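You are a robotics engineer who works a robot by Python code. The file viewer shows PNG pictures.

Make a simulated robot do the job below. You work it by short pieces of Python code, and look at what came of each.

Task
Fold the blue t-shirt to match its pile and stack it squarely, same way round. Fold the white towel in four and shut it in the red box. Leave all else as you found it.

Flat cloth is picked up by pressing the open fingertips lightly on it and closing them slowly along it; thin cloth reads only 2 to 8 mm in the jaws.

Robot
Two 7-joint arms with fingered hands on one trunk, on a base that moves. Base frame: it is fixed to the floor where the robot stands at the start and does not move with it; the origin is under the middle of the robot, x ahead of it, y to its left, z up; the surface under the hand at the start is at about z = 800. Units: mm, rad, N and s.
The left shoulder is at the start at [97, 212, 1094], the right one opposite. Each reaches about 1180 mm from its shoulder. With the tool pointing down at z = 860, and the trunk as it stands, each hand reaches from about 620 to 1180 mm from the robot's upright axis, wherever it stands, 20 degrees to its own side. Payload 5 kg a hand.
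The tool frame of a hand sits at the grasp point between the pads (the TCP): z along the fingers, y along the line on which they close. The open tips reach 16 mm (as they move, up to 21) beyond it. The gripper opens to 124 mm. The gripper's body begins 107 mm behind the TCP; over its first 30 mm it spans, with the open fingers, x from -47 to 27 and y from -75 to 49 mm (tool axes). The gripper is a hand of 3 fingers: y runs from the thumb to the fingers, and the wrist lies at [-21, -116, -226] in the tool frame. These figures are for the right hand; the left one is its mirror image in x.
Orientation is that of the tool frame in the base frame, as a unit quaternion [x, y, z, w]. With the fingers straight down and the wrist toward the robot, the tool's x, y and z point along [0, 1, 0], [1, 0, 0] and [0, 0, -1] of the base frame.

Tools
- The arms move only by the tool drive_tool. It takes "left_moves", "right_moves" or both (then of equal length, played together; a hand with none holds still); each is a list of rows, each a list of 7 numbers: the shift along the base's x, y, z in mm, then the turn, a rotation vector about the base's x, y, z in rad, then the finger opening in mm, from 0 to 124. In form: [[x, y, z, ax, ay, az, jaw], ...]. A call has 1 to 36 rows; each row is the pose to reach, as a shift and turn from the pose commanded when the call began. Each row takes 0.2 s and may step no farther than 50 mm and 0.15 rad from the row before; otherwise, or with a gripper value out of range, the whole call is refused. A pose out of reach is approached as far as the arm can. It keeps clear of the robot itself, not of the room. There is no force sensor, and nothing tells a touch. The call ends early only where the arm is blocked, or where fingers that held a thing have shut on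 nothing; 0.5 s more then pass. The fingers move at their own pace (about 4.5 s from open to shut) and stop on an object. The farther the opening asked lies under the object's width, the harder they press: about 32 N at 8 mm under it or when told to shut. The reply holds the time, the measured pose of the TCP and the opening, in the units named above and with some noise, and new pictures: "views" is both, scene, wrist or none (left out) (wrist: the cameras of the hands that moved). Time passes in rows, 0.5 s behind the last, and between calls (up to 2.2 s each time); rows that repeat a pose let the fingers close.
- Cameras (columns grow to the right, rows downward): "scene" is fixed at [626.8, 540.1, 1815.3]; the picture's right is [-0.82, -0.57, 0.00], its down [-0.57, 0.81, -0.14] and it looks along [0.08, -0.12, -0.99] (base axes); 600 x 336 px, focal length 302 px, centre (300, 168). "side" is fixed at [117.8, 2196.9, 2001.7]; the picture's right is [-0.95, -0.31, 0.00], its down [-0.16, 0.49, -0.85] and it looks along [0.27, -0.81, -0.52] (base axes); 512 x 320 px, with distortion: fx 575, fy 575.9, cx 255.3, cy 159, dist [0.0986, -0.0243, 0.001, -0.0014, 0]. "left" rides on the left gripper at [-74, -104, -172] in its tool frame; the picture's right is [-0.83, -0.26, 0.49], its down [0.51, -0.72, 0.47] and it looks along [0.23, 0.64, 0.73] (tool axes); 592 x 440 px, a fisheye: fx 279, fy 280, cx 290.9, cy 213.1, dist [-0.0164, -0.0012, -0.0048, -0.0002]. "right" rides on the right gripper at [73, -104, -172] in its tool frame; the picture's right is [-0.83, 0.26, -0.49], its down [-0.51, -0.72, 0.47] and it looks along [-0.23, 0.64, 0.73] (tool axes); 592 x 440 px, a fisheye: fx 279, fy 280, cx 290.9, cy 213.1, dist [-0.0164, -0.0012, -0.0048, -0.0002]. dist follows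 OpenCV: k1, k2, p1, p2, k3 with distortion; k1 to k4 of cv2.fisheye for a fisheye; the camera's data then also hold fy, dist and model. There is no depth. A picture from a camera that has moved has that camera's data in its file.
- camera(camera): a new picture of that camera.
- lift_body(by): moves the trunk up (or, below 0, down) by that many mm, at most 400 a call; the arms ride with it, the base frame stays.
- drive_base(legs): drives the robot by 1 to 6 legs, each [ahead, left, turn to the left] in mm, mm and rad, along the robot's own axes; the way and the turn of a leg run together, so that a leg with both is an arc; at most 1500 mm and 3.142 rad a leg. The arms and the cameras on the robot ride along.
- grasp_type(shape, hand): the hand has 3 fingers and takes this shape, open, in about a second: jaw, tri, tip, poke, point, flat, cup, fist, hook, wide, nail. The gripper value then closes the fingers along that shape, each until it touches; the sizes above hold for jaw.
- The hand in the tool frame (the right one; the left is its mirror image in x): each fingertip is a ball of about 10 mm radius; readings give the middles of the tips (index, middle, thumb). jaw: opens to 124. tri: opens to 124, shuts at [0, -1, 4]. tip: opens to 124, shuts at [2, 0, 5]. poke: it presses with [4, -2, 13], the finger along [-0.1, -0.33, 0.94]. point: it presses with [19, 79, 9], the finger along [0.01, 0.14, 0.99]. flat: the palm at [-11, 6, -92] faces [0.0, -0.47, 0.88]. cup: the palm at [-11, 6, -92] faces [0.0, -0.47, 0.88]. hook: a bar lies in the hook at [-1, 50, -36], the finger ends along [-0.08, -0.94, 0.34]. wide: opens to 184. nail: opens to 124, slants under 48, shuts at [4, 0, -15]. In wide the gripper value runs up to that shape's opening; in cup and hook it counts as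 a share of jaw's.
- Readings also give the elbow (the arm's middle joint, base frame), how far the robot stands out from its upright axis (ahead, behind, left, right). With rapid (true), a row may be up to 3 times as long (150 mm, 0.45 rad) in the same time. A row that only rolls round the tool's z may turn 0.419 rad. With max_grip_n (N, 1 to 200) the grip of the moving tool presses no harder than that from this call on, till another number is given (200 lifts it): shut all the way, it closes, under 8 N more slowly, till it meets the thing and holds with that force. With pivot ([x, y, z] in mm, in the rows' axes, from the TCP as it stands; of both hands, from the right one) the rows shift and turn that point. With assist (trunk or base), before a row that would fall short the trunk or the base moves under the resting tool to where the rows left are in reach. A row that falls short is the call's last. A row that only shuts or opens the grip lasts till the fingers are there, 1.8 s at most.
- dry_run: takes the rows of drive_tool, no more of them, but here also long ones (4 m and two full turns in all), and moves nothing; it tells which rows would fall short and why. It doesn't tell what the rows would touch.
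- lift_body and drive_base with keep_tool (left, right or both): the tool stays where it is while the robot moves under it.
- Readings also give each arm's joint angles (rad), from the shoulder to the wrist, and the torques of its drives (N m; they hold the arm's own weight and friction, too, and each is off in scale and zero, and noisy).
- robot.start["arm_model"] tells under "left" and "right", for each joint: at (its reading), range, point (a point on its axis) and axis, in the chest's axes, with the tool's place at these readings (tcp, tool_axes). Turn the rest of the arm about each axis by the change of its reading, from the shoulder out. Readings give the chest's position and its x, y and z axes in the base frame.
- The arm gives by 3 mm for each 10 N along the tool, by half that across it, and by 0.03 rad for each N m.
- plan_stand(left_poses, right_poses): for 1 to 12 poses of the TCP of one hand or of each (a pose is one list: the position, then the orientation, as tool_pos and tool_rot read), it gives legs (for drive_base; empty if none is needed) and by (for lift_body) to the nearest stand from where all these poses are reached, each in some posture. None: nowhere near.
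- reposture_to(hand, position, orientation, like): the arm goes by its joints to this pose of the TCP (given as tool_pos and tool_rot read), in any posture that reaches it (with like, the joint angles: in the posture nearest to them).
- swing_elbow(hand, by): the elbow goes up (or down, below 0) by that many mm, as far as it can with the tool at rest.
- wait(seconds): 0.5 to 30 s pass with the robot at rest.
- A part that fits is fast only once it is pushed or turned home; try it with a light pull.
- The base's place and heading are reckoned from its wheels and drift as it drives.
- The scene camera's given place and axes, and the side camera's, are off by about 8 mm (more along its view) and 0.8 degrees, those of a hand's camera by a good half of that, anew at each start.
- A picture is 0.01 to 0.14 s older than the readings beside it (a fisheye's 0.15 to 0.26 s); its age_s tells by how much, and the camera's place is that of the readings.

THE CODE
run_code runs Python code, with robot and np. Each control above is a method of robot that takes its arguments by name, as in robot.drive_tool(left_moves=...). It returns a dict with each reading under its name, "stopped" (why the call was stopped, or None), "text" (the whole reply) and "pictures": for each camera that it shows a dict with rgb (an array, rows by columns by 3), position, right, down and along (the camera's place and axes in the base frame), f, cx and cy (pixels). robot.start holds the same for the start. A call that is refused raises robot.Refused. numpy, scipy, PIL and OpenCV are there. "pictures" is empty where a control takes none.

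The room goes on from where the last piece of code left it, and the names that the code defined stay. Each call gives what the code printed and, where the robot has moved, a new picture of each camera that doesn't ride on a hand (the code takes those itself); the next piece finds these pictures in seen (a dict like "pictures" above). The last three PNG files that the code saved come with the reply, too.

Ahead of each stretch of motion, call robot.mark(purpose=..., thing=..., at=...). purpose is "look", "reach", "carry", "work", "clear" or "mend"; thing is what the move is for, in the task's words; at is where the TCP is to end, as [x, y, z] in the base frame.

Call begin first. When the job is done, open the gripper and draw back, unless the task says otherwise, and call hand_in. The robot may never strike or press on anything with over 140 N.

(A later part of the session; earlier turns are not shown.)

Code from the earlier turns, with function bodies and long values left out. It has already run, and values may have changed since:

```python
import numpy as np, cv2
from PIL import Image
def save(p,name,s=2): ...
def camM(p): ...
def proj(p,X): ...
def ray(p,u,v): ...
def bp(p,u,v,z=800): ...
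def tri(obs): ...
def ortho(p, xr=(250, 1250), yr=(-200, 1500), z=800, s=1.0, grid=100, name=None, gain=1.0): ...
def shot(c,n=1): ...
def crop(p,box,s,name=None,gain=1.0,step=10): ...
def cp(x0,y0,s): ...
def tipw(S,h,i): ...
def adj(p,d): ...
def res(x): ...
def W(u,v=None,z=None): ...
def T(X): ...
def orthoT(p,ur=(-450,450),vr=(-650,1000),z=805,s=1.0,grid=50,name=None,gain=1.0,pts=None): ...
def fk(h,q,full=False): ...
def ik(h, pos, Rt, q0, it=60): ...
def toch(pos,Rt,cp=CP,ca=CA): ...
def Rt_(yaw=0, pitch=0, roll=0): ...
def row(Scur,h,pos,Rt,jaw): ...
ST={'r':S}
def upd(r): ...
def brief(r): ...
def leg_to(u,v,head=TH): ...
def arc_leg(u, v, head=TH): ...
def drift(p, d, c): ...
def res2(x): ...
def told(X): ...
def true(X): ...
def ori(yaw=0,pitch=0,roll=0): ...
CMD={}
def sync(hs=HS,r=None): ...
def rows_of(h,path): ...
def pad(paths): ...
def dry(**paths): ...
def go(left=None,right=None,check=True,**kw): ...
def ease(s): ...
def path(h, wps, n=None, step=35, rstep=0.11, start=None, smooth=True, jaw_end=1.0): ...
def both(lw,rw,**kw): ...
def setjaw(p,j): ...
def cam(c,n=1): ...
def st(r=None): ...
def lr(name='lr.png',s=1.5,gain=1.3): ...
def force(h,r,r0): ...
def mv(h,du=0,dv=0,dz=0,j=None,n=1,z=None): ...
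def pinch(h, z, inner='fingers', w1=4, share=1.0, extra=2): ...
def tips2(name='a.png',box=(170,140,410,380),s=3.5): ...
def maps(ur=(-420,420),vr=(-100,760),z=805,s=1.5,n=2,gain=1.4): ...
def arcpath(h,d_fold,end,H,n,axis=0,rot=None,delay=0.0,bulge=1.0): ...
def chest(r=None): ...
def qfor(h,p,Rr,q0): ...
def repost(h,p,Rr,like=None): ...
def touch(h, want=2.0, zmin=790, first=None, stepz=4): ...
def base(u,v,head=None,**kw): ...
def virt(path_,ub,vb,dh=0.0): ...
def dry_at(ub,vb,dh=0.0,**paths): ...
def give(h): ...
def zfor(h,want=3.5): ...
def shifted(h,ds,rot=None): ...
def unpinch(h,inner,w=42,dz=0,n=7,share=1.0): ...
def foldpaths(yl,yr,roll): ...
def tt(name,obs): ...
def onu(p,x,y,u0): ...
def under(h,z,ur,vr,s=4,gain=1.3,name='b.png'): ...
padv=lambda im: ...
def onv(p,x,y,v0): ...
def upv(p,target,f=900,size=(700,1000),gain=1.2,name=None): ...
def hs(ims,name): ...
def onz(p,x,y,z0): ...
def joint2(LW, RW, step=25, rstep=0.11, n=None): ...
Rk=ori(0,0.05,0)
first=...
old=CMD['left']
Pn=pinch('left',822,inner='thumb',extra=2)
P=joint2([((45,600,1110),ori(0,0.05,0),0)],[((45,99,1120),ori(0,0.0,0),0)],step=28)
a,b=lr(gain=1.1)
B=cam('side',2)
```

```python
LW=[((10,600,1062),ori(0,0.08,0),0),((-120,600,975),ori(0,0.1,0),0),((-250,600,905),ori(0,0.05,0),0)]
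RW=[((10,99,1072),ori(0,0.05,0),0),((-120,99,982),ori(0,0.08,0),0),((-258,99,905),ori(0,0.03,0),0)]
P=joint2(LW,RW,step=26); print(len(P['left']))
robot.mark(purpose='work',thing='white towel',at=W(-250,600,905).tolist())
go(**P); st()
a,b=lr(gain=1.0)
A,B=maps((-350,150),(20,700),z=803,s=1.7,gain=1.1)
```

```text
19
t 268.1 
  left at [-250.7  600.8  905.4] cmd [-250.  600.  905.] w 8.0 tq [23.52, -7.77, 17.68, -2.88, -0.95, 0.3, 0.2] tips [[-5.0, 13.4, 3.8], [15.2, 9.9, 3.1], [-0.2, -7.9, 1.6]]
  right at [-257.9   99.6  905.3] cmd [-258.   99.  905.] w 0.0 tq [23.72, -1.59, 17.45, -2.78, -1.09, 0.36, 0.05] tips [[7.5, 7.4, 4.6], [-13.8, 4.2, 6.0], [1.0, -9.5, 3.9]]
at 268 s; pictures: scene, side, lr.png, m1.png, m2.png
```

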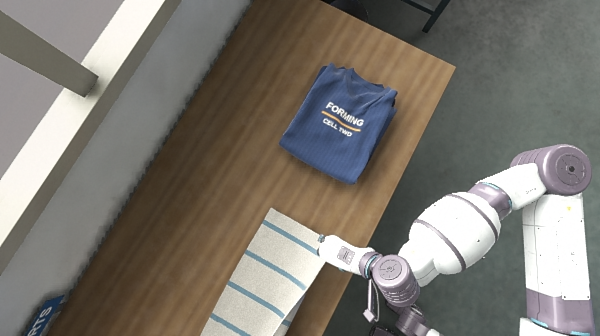

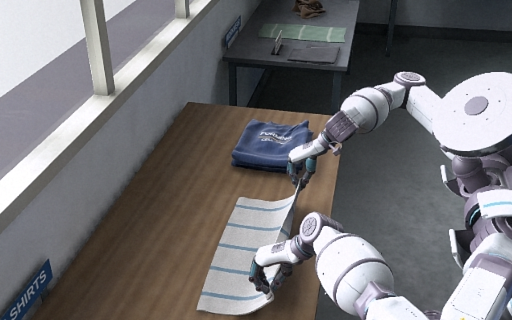

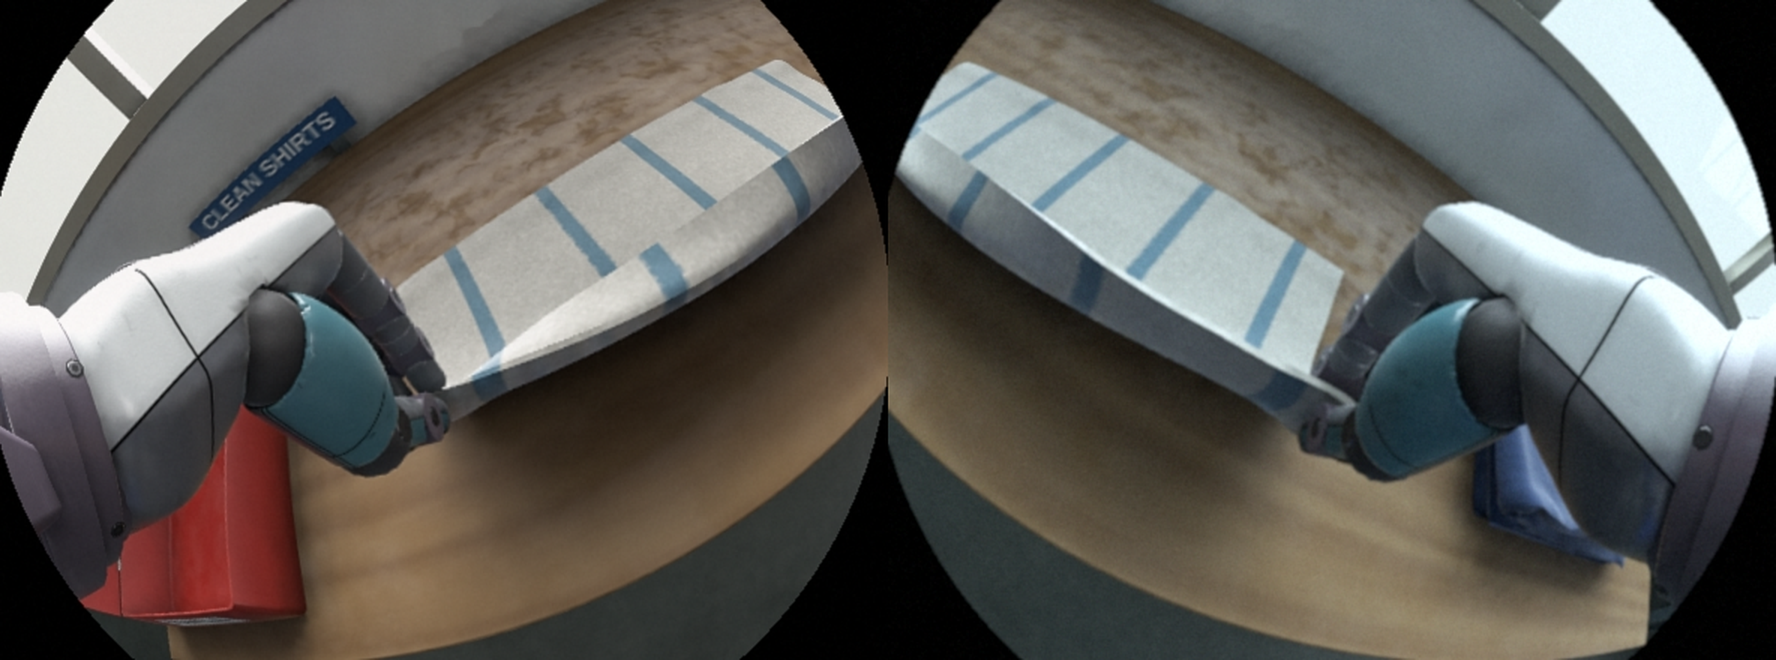

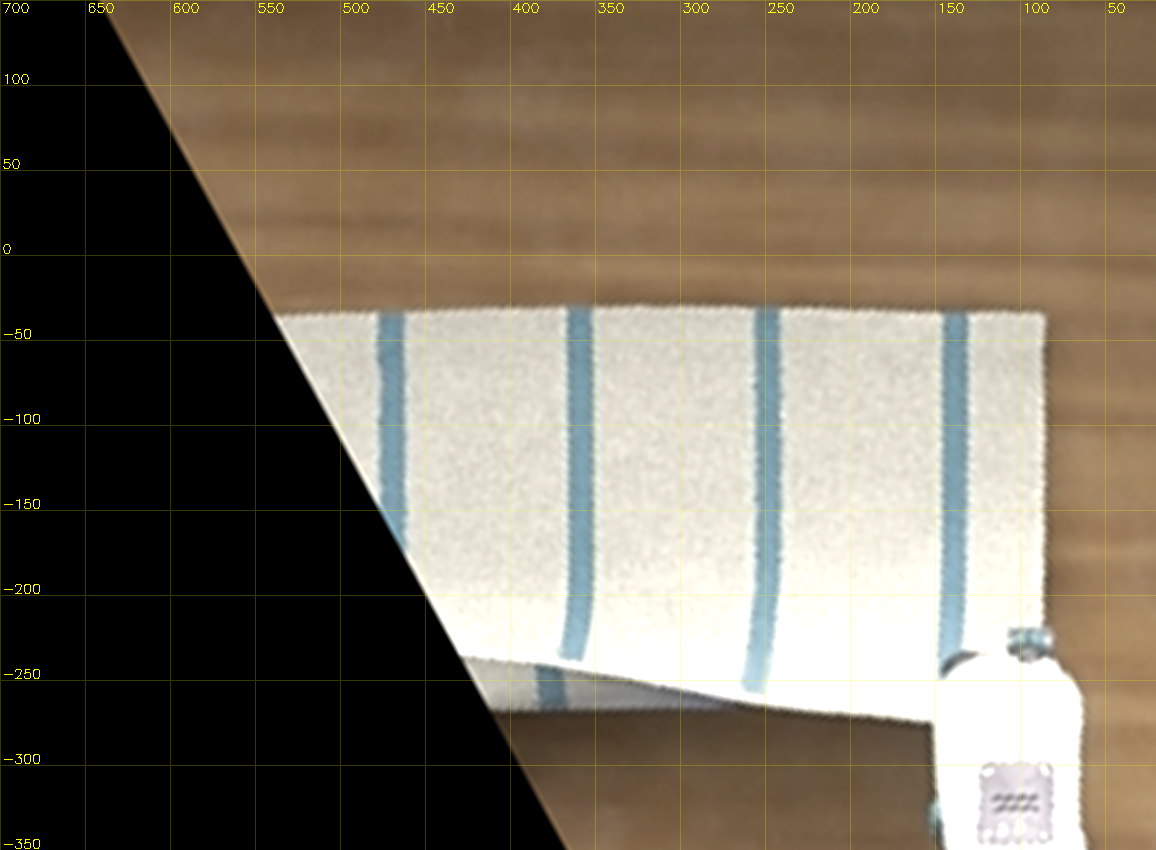

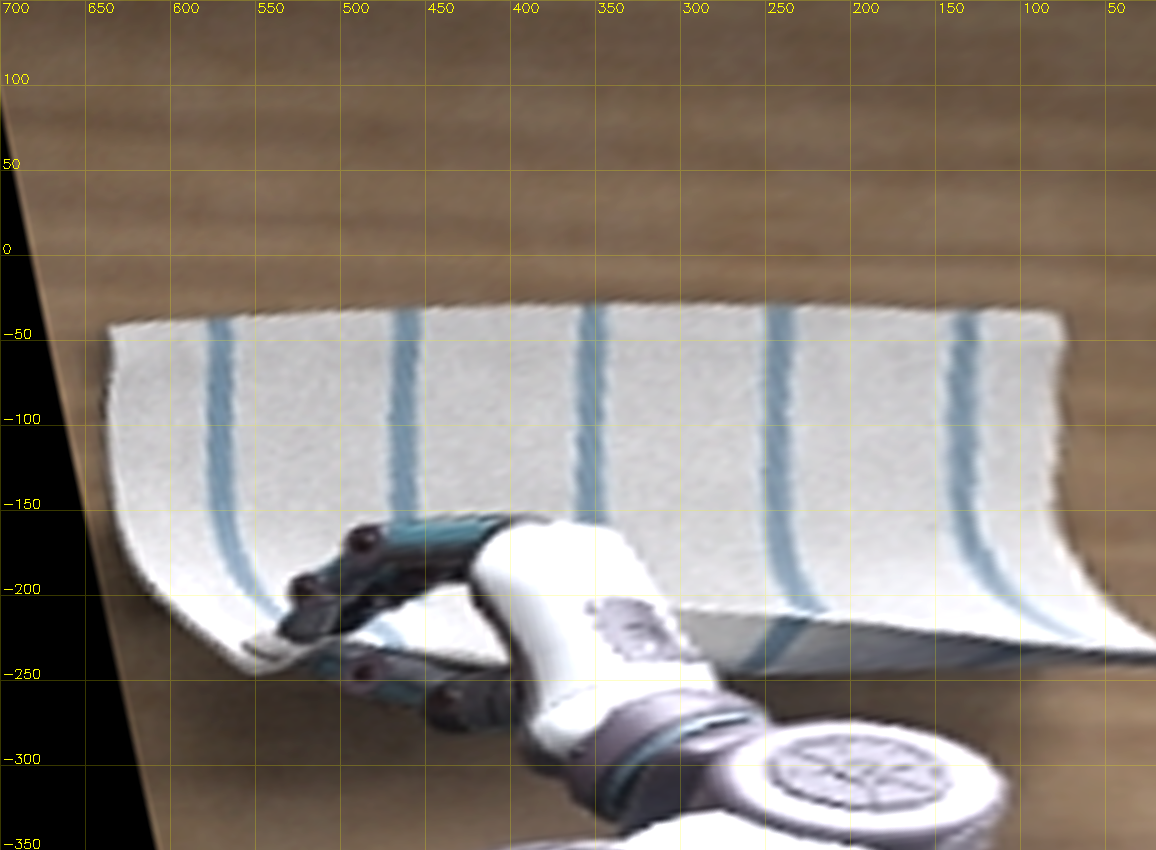

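```python
LW=[((-190,601,915),ori(0,0.0,0),0),((-125,602,885),ori(0,-0.03,0),0),((-90,602,838),ori(0,0.0,0),0)]
RW=[((-188,99,920),ori(0,-0.05,0),0),((-110,98,885),ori(0,-0.12,0),0),((-68,98,830),ori(0,-0.15,0),0)]
P=joint2(LW,RW,step=20); print(len(P['left']))
robot.mark(purpose='work',thing='white towel',at=W(-90,602,838).tolist())
go(**P); st()
a,b=lr(gain=1.0)
A,B=maps((-300,100),(20,700),z=808,s=1.7,gain=1.1)
```

```text
15
t 272.6 
  left at [-90.5 602.4 837.9] cmd [-90. 602. 838.] w 8.0 tq [33.23, -3.61, 19.31, -3.02, -1.0, 0.5, 0.12] tips [[-5.0, 13.4, 3.8], [15.2, 9.9, 3.1], [-0.2, -7.9, 1.6]]
  right at [-68.2  98.7 830.3] cmd [-68.  98. 830.] w 0.0 tq [37.38, 1.58, 20.69, -1.36, -0.72, 0.39, -0.02] tips [[7.5, 7.4, 4.6], [-13.9, 3.9, 6.1], [1.0, -9.5, 3.9]]
at 273 s; pictures: scene, side, lr.png, m1.png, m2.png
```

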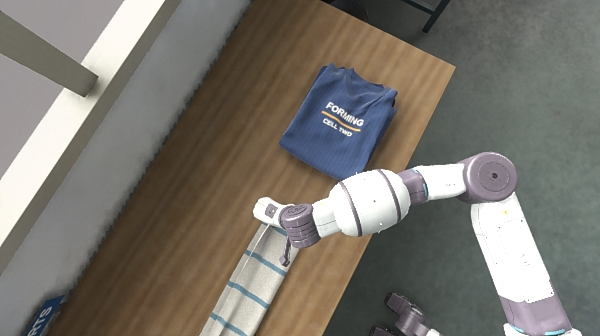

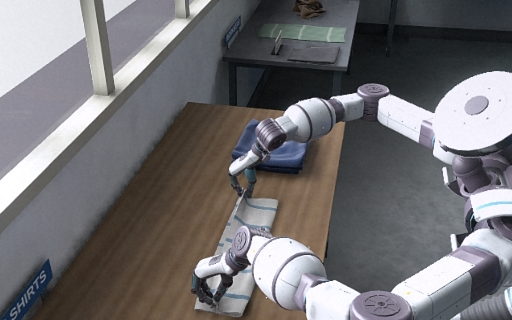

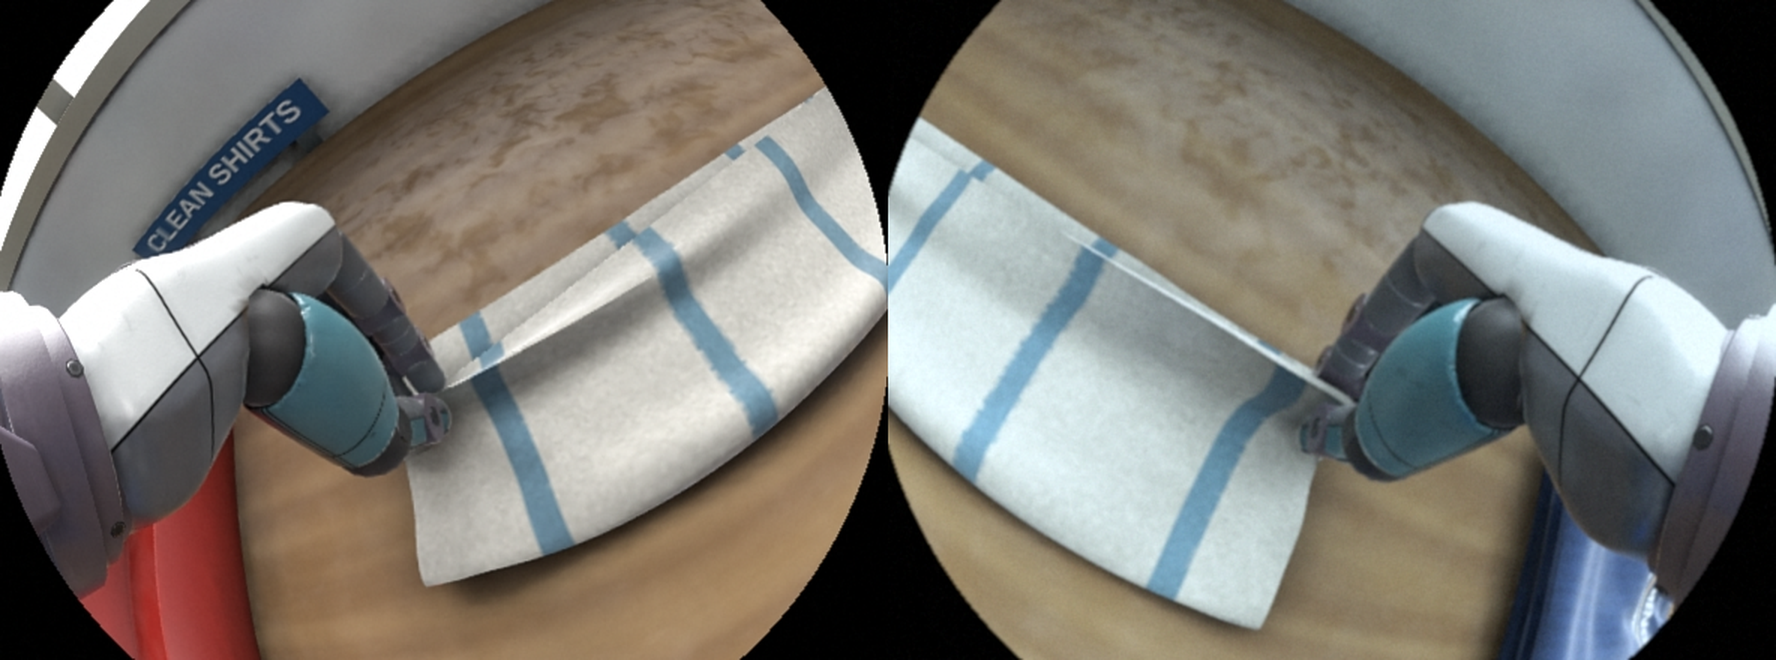

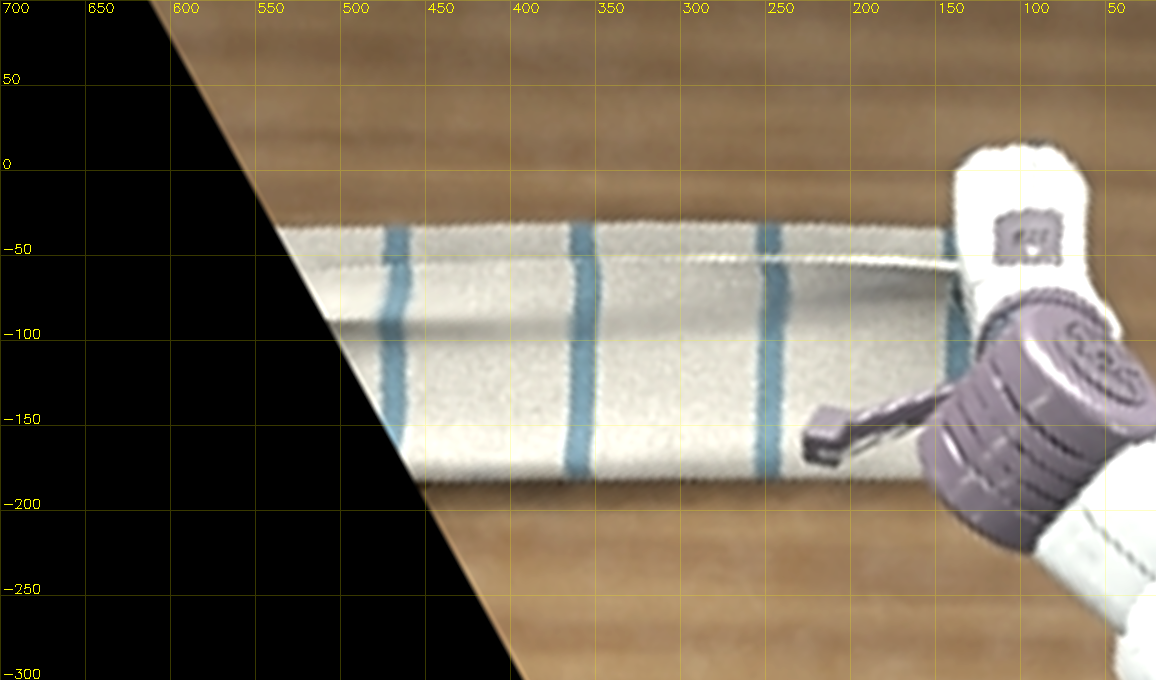

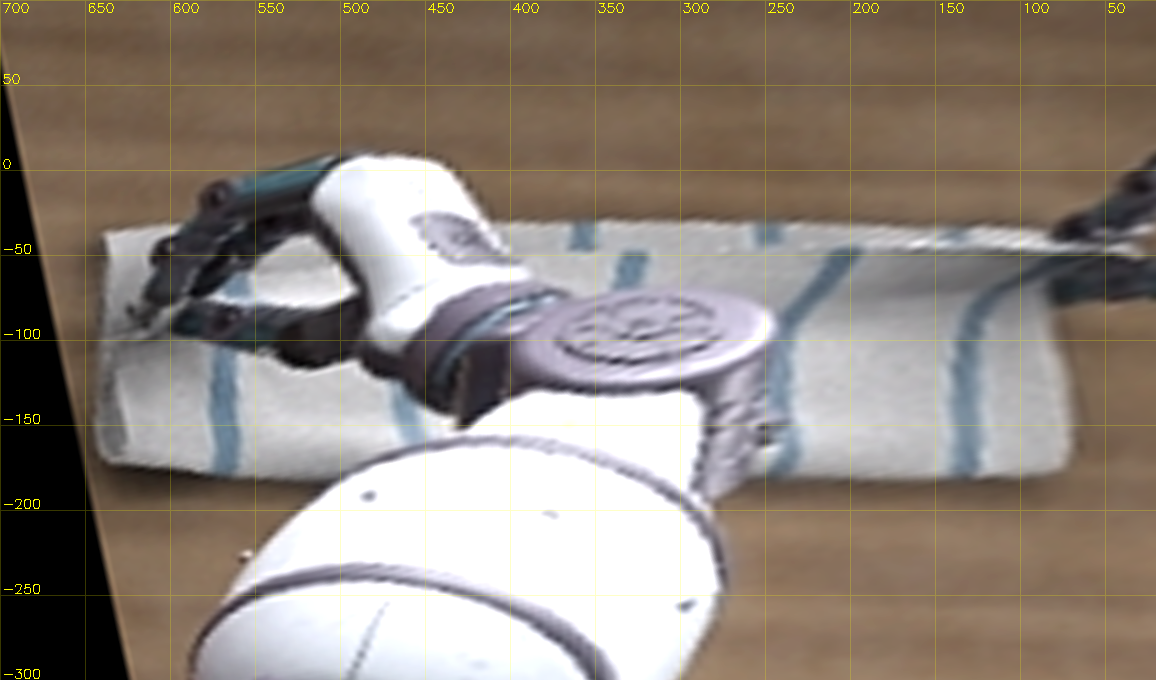

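```python
P=joint2([((-81,603,832),ori(0,0.0,0),0)],[((-59,97,825),ori(0,-0.15,0),0)],n=3)
old=dict(CMD); CMD['left']=P['left'][-1]; CMD['right']=P['right'][-1]
L=P['left']+unpinch('left','thumb',w=40,dz=0,n=6); Rr_=P['right']+unpinch('right','thumb',w=40,dz=2,n=6); CMD.update(old)
pl=L[-1][0]; pr=Rr_[-1][0]
L+=path('left',[(pl+[10,0,10],ori(0,0,0),44),(pl+[14,0,45],ori(0,0,0),44)],start=L[-1],n=4)
Rr_+=path('right',[(pr+[18,0,6],ori(0,-0.12,0),44),(pr+[26,0,45],ori(0,-0.05,0),44)],start=Rr_[-1],n=4)
robot.mark(purpose='clear',thing='white towel',at=W(L[-1][0]).tolist())
go(left=L,right=Rr_); st()
a,b=lr(gain=1.0)
A,B=maps((-300,100),(20,700),z=808,s=1.7,gain=1.1)
```

```text
t 275.7 
  left at [-49.5 603.4 877. ] cmd [-49. 603. 877.] w 41.8 tq [36.33, -4.53, 20.71, -3.73, -0.8, 0.77, 0.23] tips [[-8.4, 31.8, 4.6], [16.2, 31.1, 4.6], [1.2, -31.6, 4.6]]
  right at [-15.1  97.5 873.3] cmd [-15.  97. 872.] w 44.8 tq [38.45, -0.81, 20.92, -1.43, -0.71, 0.7, 0.09] tips [[9.0, 31.7, 5.0], [-16.4, 31.7, 3.3], [-0.6, -33.3, 3.5]]
at 276 s; pictures: scene, side, lr.png, m1.png, m2.png
```

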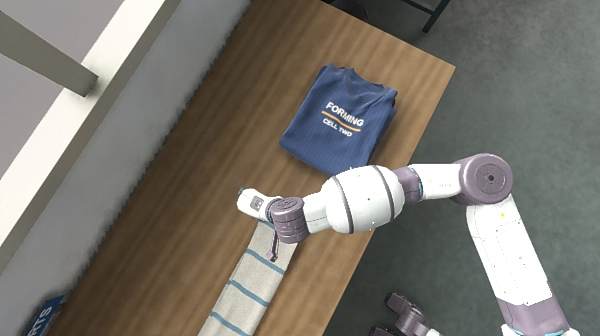

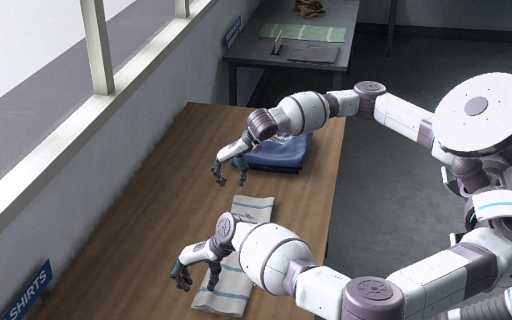

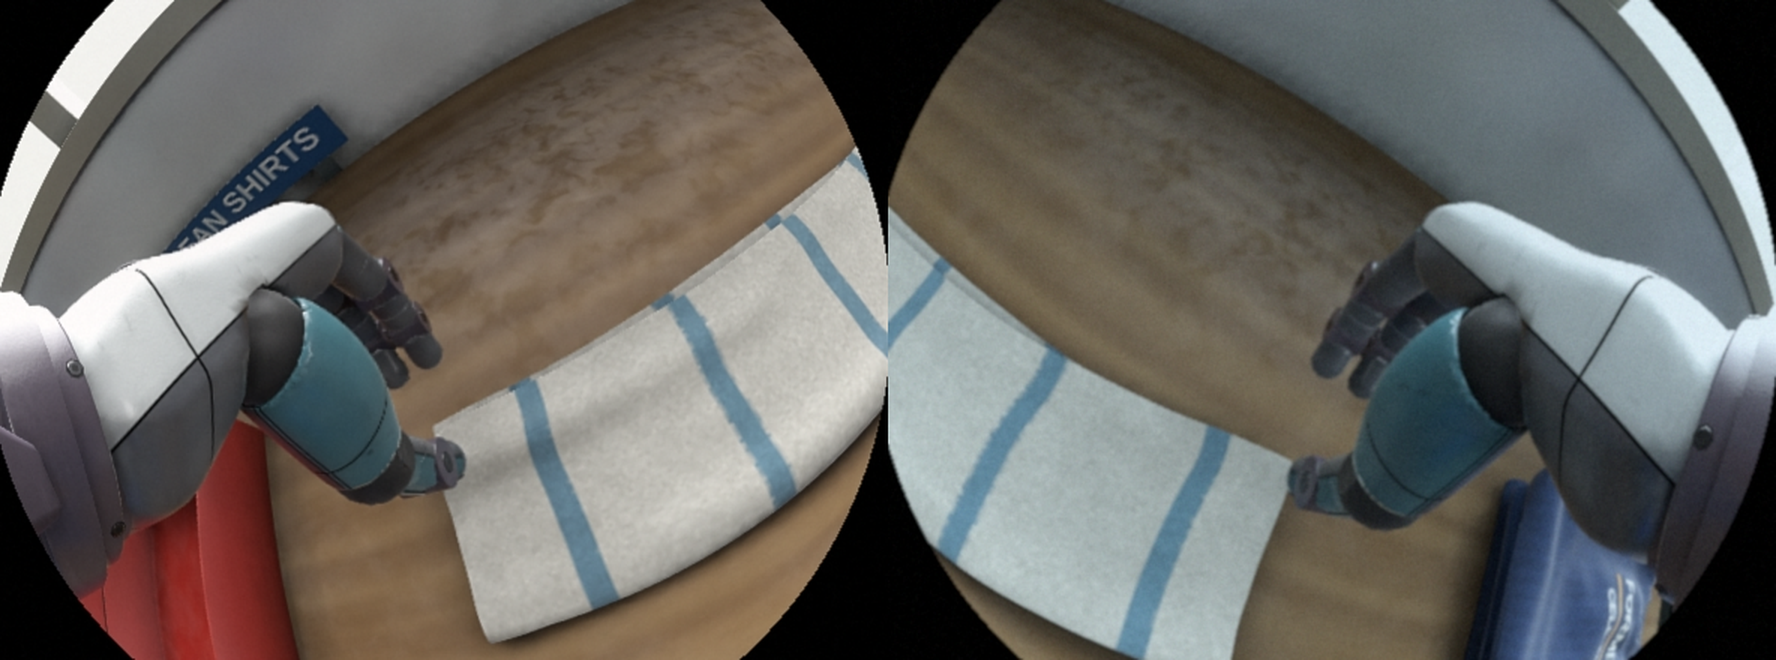

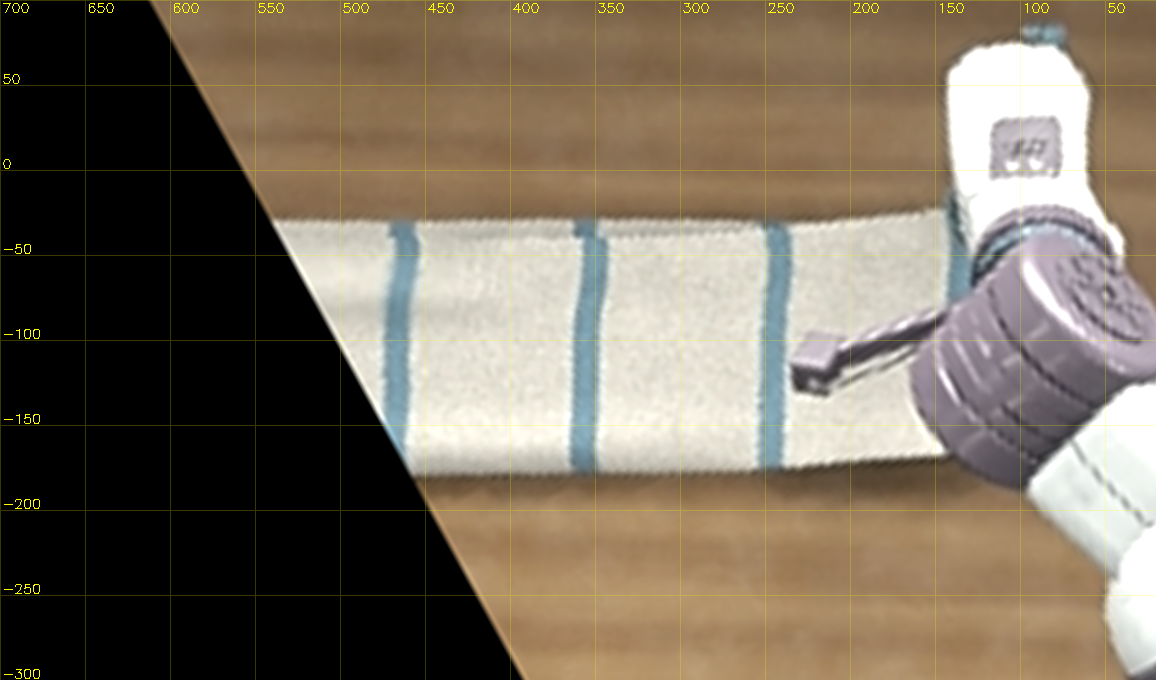

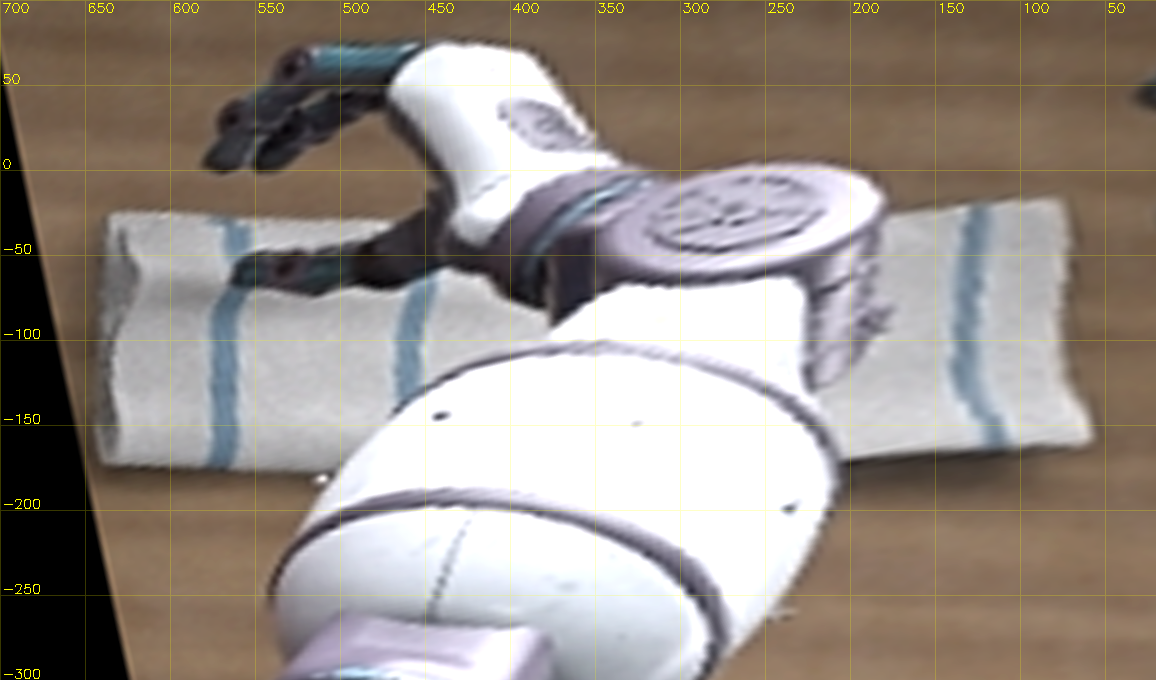

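```python
Rk=ori(np.pi/2,0.04,0)
P=joint2([((-70,680,950),ori(0,0,0.05),44),((-130,790,1020),ori(0,-0.1,0.15),44)],[((-50,105,895),ori(0.7,0,0),46),((-92,122,875),Rk,48)],step=30,rstep=0.135)
full={'left':P['left'],'right':P['right']+path('right',[((-92,122,818),Rk,48),((-95,160,900),Rk,0),((-100,360,985),ori(np.pi/2,-0.3,0),0),((-103,540,910),ori(np.pi/2,-0.55,0),0),((-103,598,840),ori(np.pi/2,-0.6,0),0)],start=P['right'][-1])}
print(len(P['left']),dry(**full))
```

```text
15 True
at 276 s; pictures: scene, side
```

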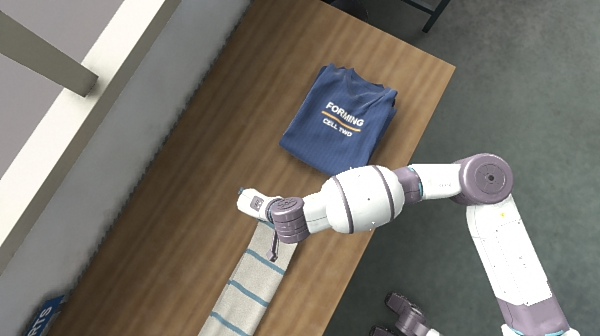

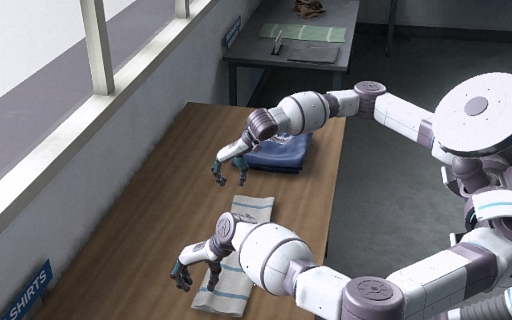

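```python
robot.mark(purpose='reach',thing='white towel',at=W(-92,122,818).tolist())
go(**P); st()
b,_=under('right',805,(-200,20),(30,250),gain=1.1)
a=cam('left',3); aL1=a
Image.fromarray(np.clip(a['rgb']*1.3,0,255).astype(np.uint8)).resize((1184,880),Image.LANCZOS).save('a.png')
B=cam('side',2); orthoT(B,(-260,60),(20,700),z=806,s=1.7,name='m2.png',gain=1.1);
```

```text
t 279.4 
  left at [-130.1  790.9 1019.5] cmd [-130.  790. 1020.] w 41.8 tq [29.43, -12.31, 20.11, -2.69, -0.72, 0.73, 0.24] tips [[-8.4, 31.8, 4.6], [16.2, 31.1, 4.6], [1.2, -31.6, 4.6]]
  right at [-91.5 122.8 875.8] cmd [-92. 122. 875.] w 48.6 tq [39.94, 2.26, 19.39, -0.22, 1.09, 0.3, 0.1] tips [[9.2, 34.2, 3.9], [-16.6, 34.1, 5.2], [-0.2, -34.3, 2.9]]
right [[-100.8, 157.1, 873.3], [-75.0, 157.1, 872.1], [-91.1, 88.6, 871.5]]
at 279 s; pictures: scene, side, b.png, a.png, m2.png
```

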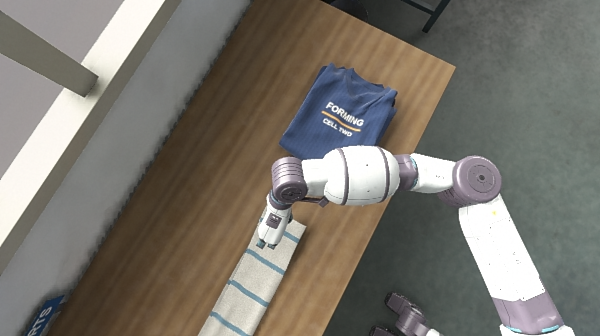

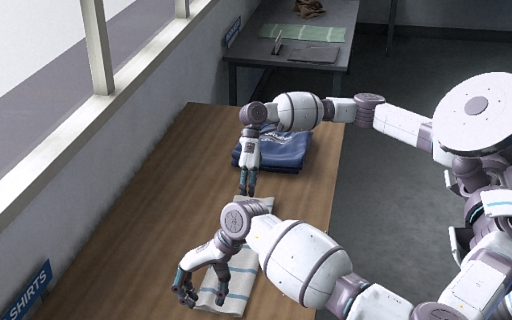

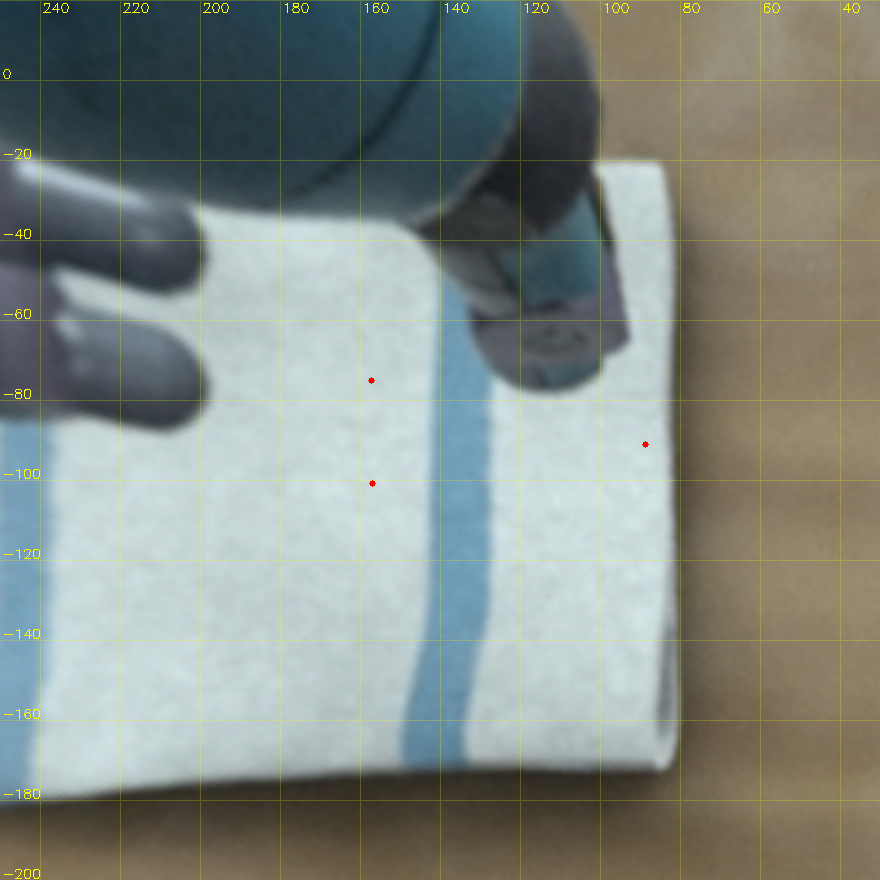

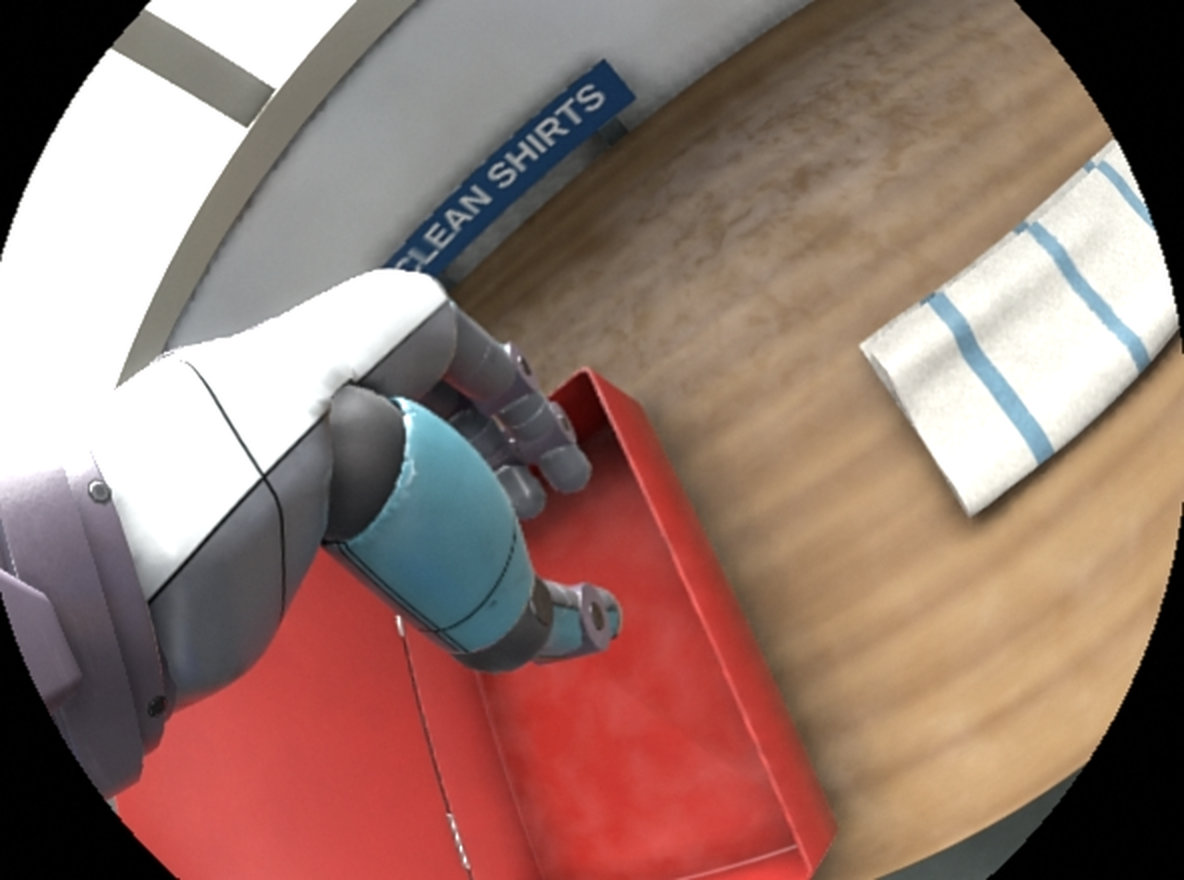

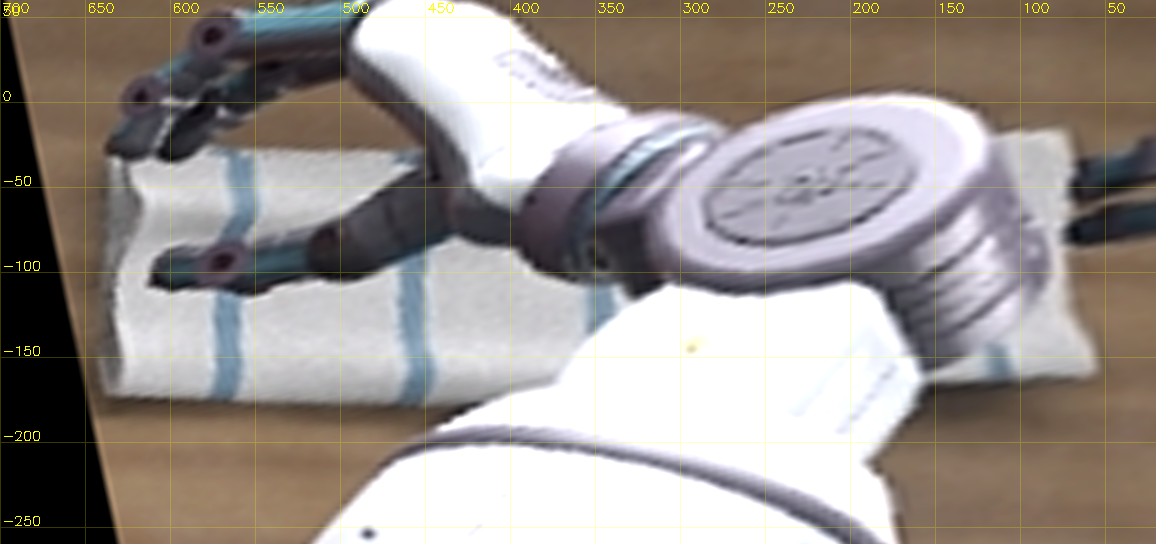

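```python
go(right=path('right',[((-97,122,845),Rk,48),((-97,122,818),Rk,48)],step=16),check=False); print(give('right'))
touch('right',want=3.8,zmin=808,stepz=4); st()
b=cam('right',1); crop(b,(170,170,420,400),4,'a.png',gain=1.1);
```

```text
0.39999999999997726
right give 3.4 tips [[-107.0, 155.7, 813.4], [-81.3, 156.7, 813.7], [-97.5, 88.8, 812.0]]
t 281.3 
  left at [-130.6  791.1 1020. ] cmd [-130.  790. 1020.] w 41.8 tq [28.86, -11.67, 19.24, -4.21, -0.67, 0.96, 0.26] tips [[-8.4, 31.8, 4.6], [16.2, 31.1, 4.6], [1.2, -31.6, 4.6]]
  right at [-97.3 122.8 817.4] cmd [-97. 122. 814.] w 47.9 tq [34.94, 3.61, 16.69, 0.81, 0.49, 0.15, -0.08] tips [[9.6, 32.8, 5.2], [-16.1, 33.7, 5.0], [0.3, -34.2, 4.1]]
at 281 s; pictures: scene, side, a.png
```

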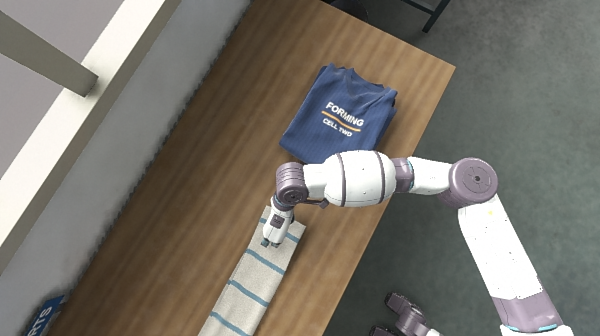

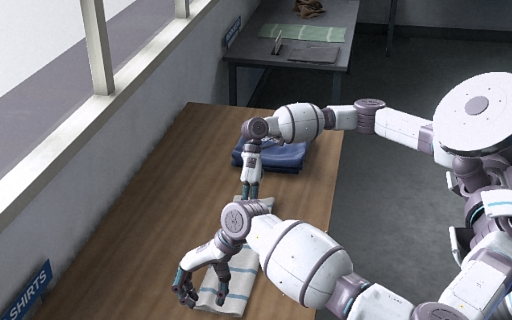

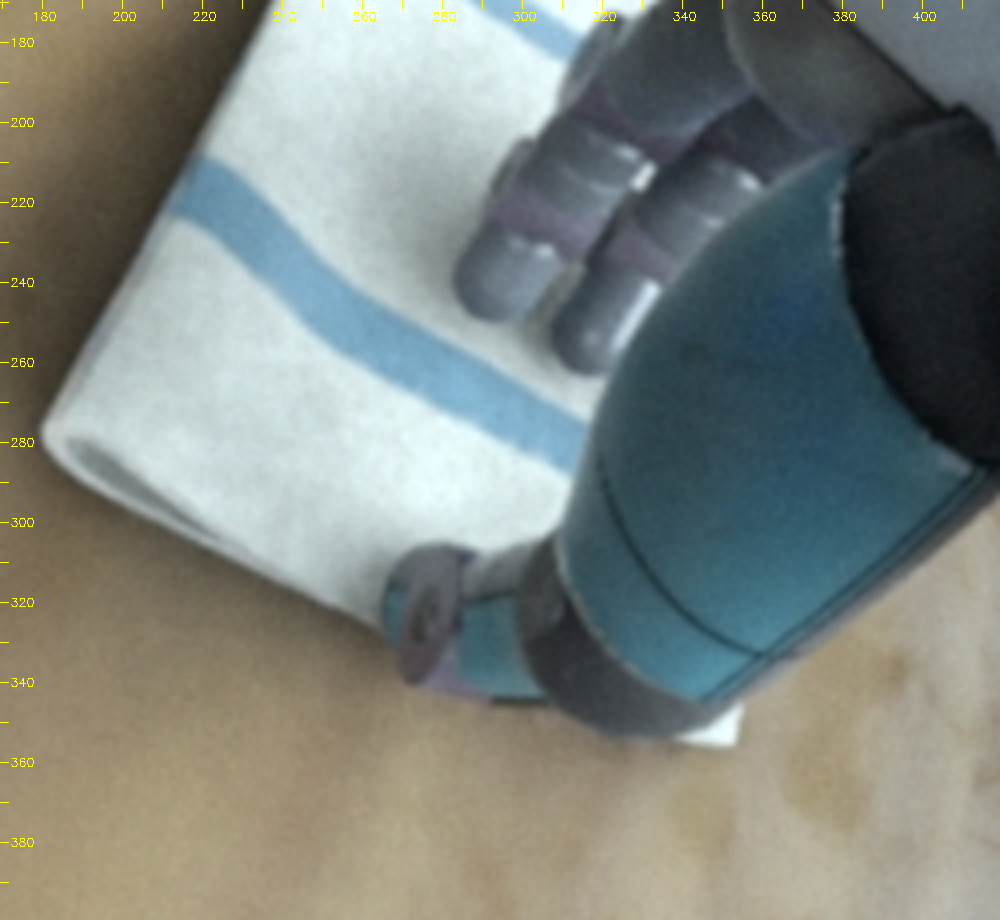

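```python
robot.mark(purpose='work',thing='white towel',at=W(-103,598,840).tolist())
go(right=pinch('right',814,inner='fingers',extra=1),check=False); st(); print(give('right'))
b=cam('right',1); i1=crop(b,(170,170,420,400),3.2,None,gain=1.1)
if ST['r']['right_gripper_width']>5:
    go(right=path('right',[((-97,150,835),Rk,0),((-98,172,885),ori(np.pi/2,-0.02,0),0)],step=18)); st()
b=cam('right',1); i2=crop(b,(120,120,420,400),3.2,None,gain=1.1); hs([i1,i2],'a.png')
a=cam('left',1); crop(a,(400,30,592,280),4,'b.png',gain=1.1);
```

```text
t 283.8 
  left at [-130.5  790.9 1020.1] cmd [-130.  790. 1020.] w 41.8 tq [27.99, -11.9, 20.82, -2.53, -0.77, 0.79, 0.22] tips [[-8.4, 31.8, 4.6], [16.2, 31.1, 4.6], [1.2, -31.6, 4.6]]
  right at [-97.1 143.3 817.1] cmd [-97. 144. 814.] w 10.3 tq [35.02, 2.97, 17.13, 0.97, 0.82, 0.42, -0.01] tips [[9.7, 15.4, 5.3], [-16.1, 13.9, 5.0], [2.1, -7.9, 1.3]]
3.1000000000000227
t 285.6 
  left at [-130.1  790.9 1019.7] cmd [-130.  790. 1020.] w 41.8 tq [29.09, -12.4, 20.56, -3.41, -0.66, 0.98, 0.15] tips [[-8.4, 31.8, 4.6], [16.2, 31.1, 4.6], [1.2, -31.6, 4.6]]
  right at [-98.1 172.5 885.4] cmd [-98. 172. 885.] w 8.4 tq [40.02, 1.85, 20.49, -0.39, 1.13, 0.5, 0.0] tips [[6.2, 15.3, 4.8], [-16.1, 13.9, 5.0], [0.7, -8.1, 1.6]]
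at 286 s; pictures: scene, side, a.png, b.png
```

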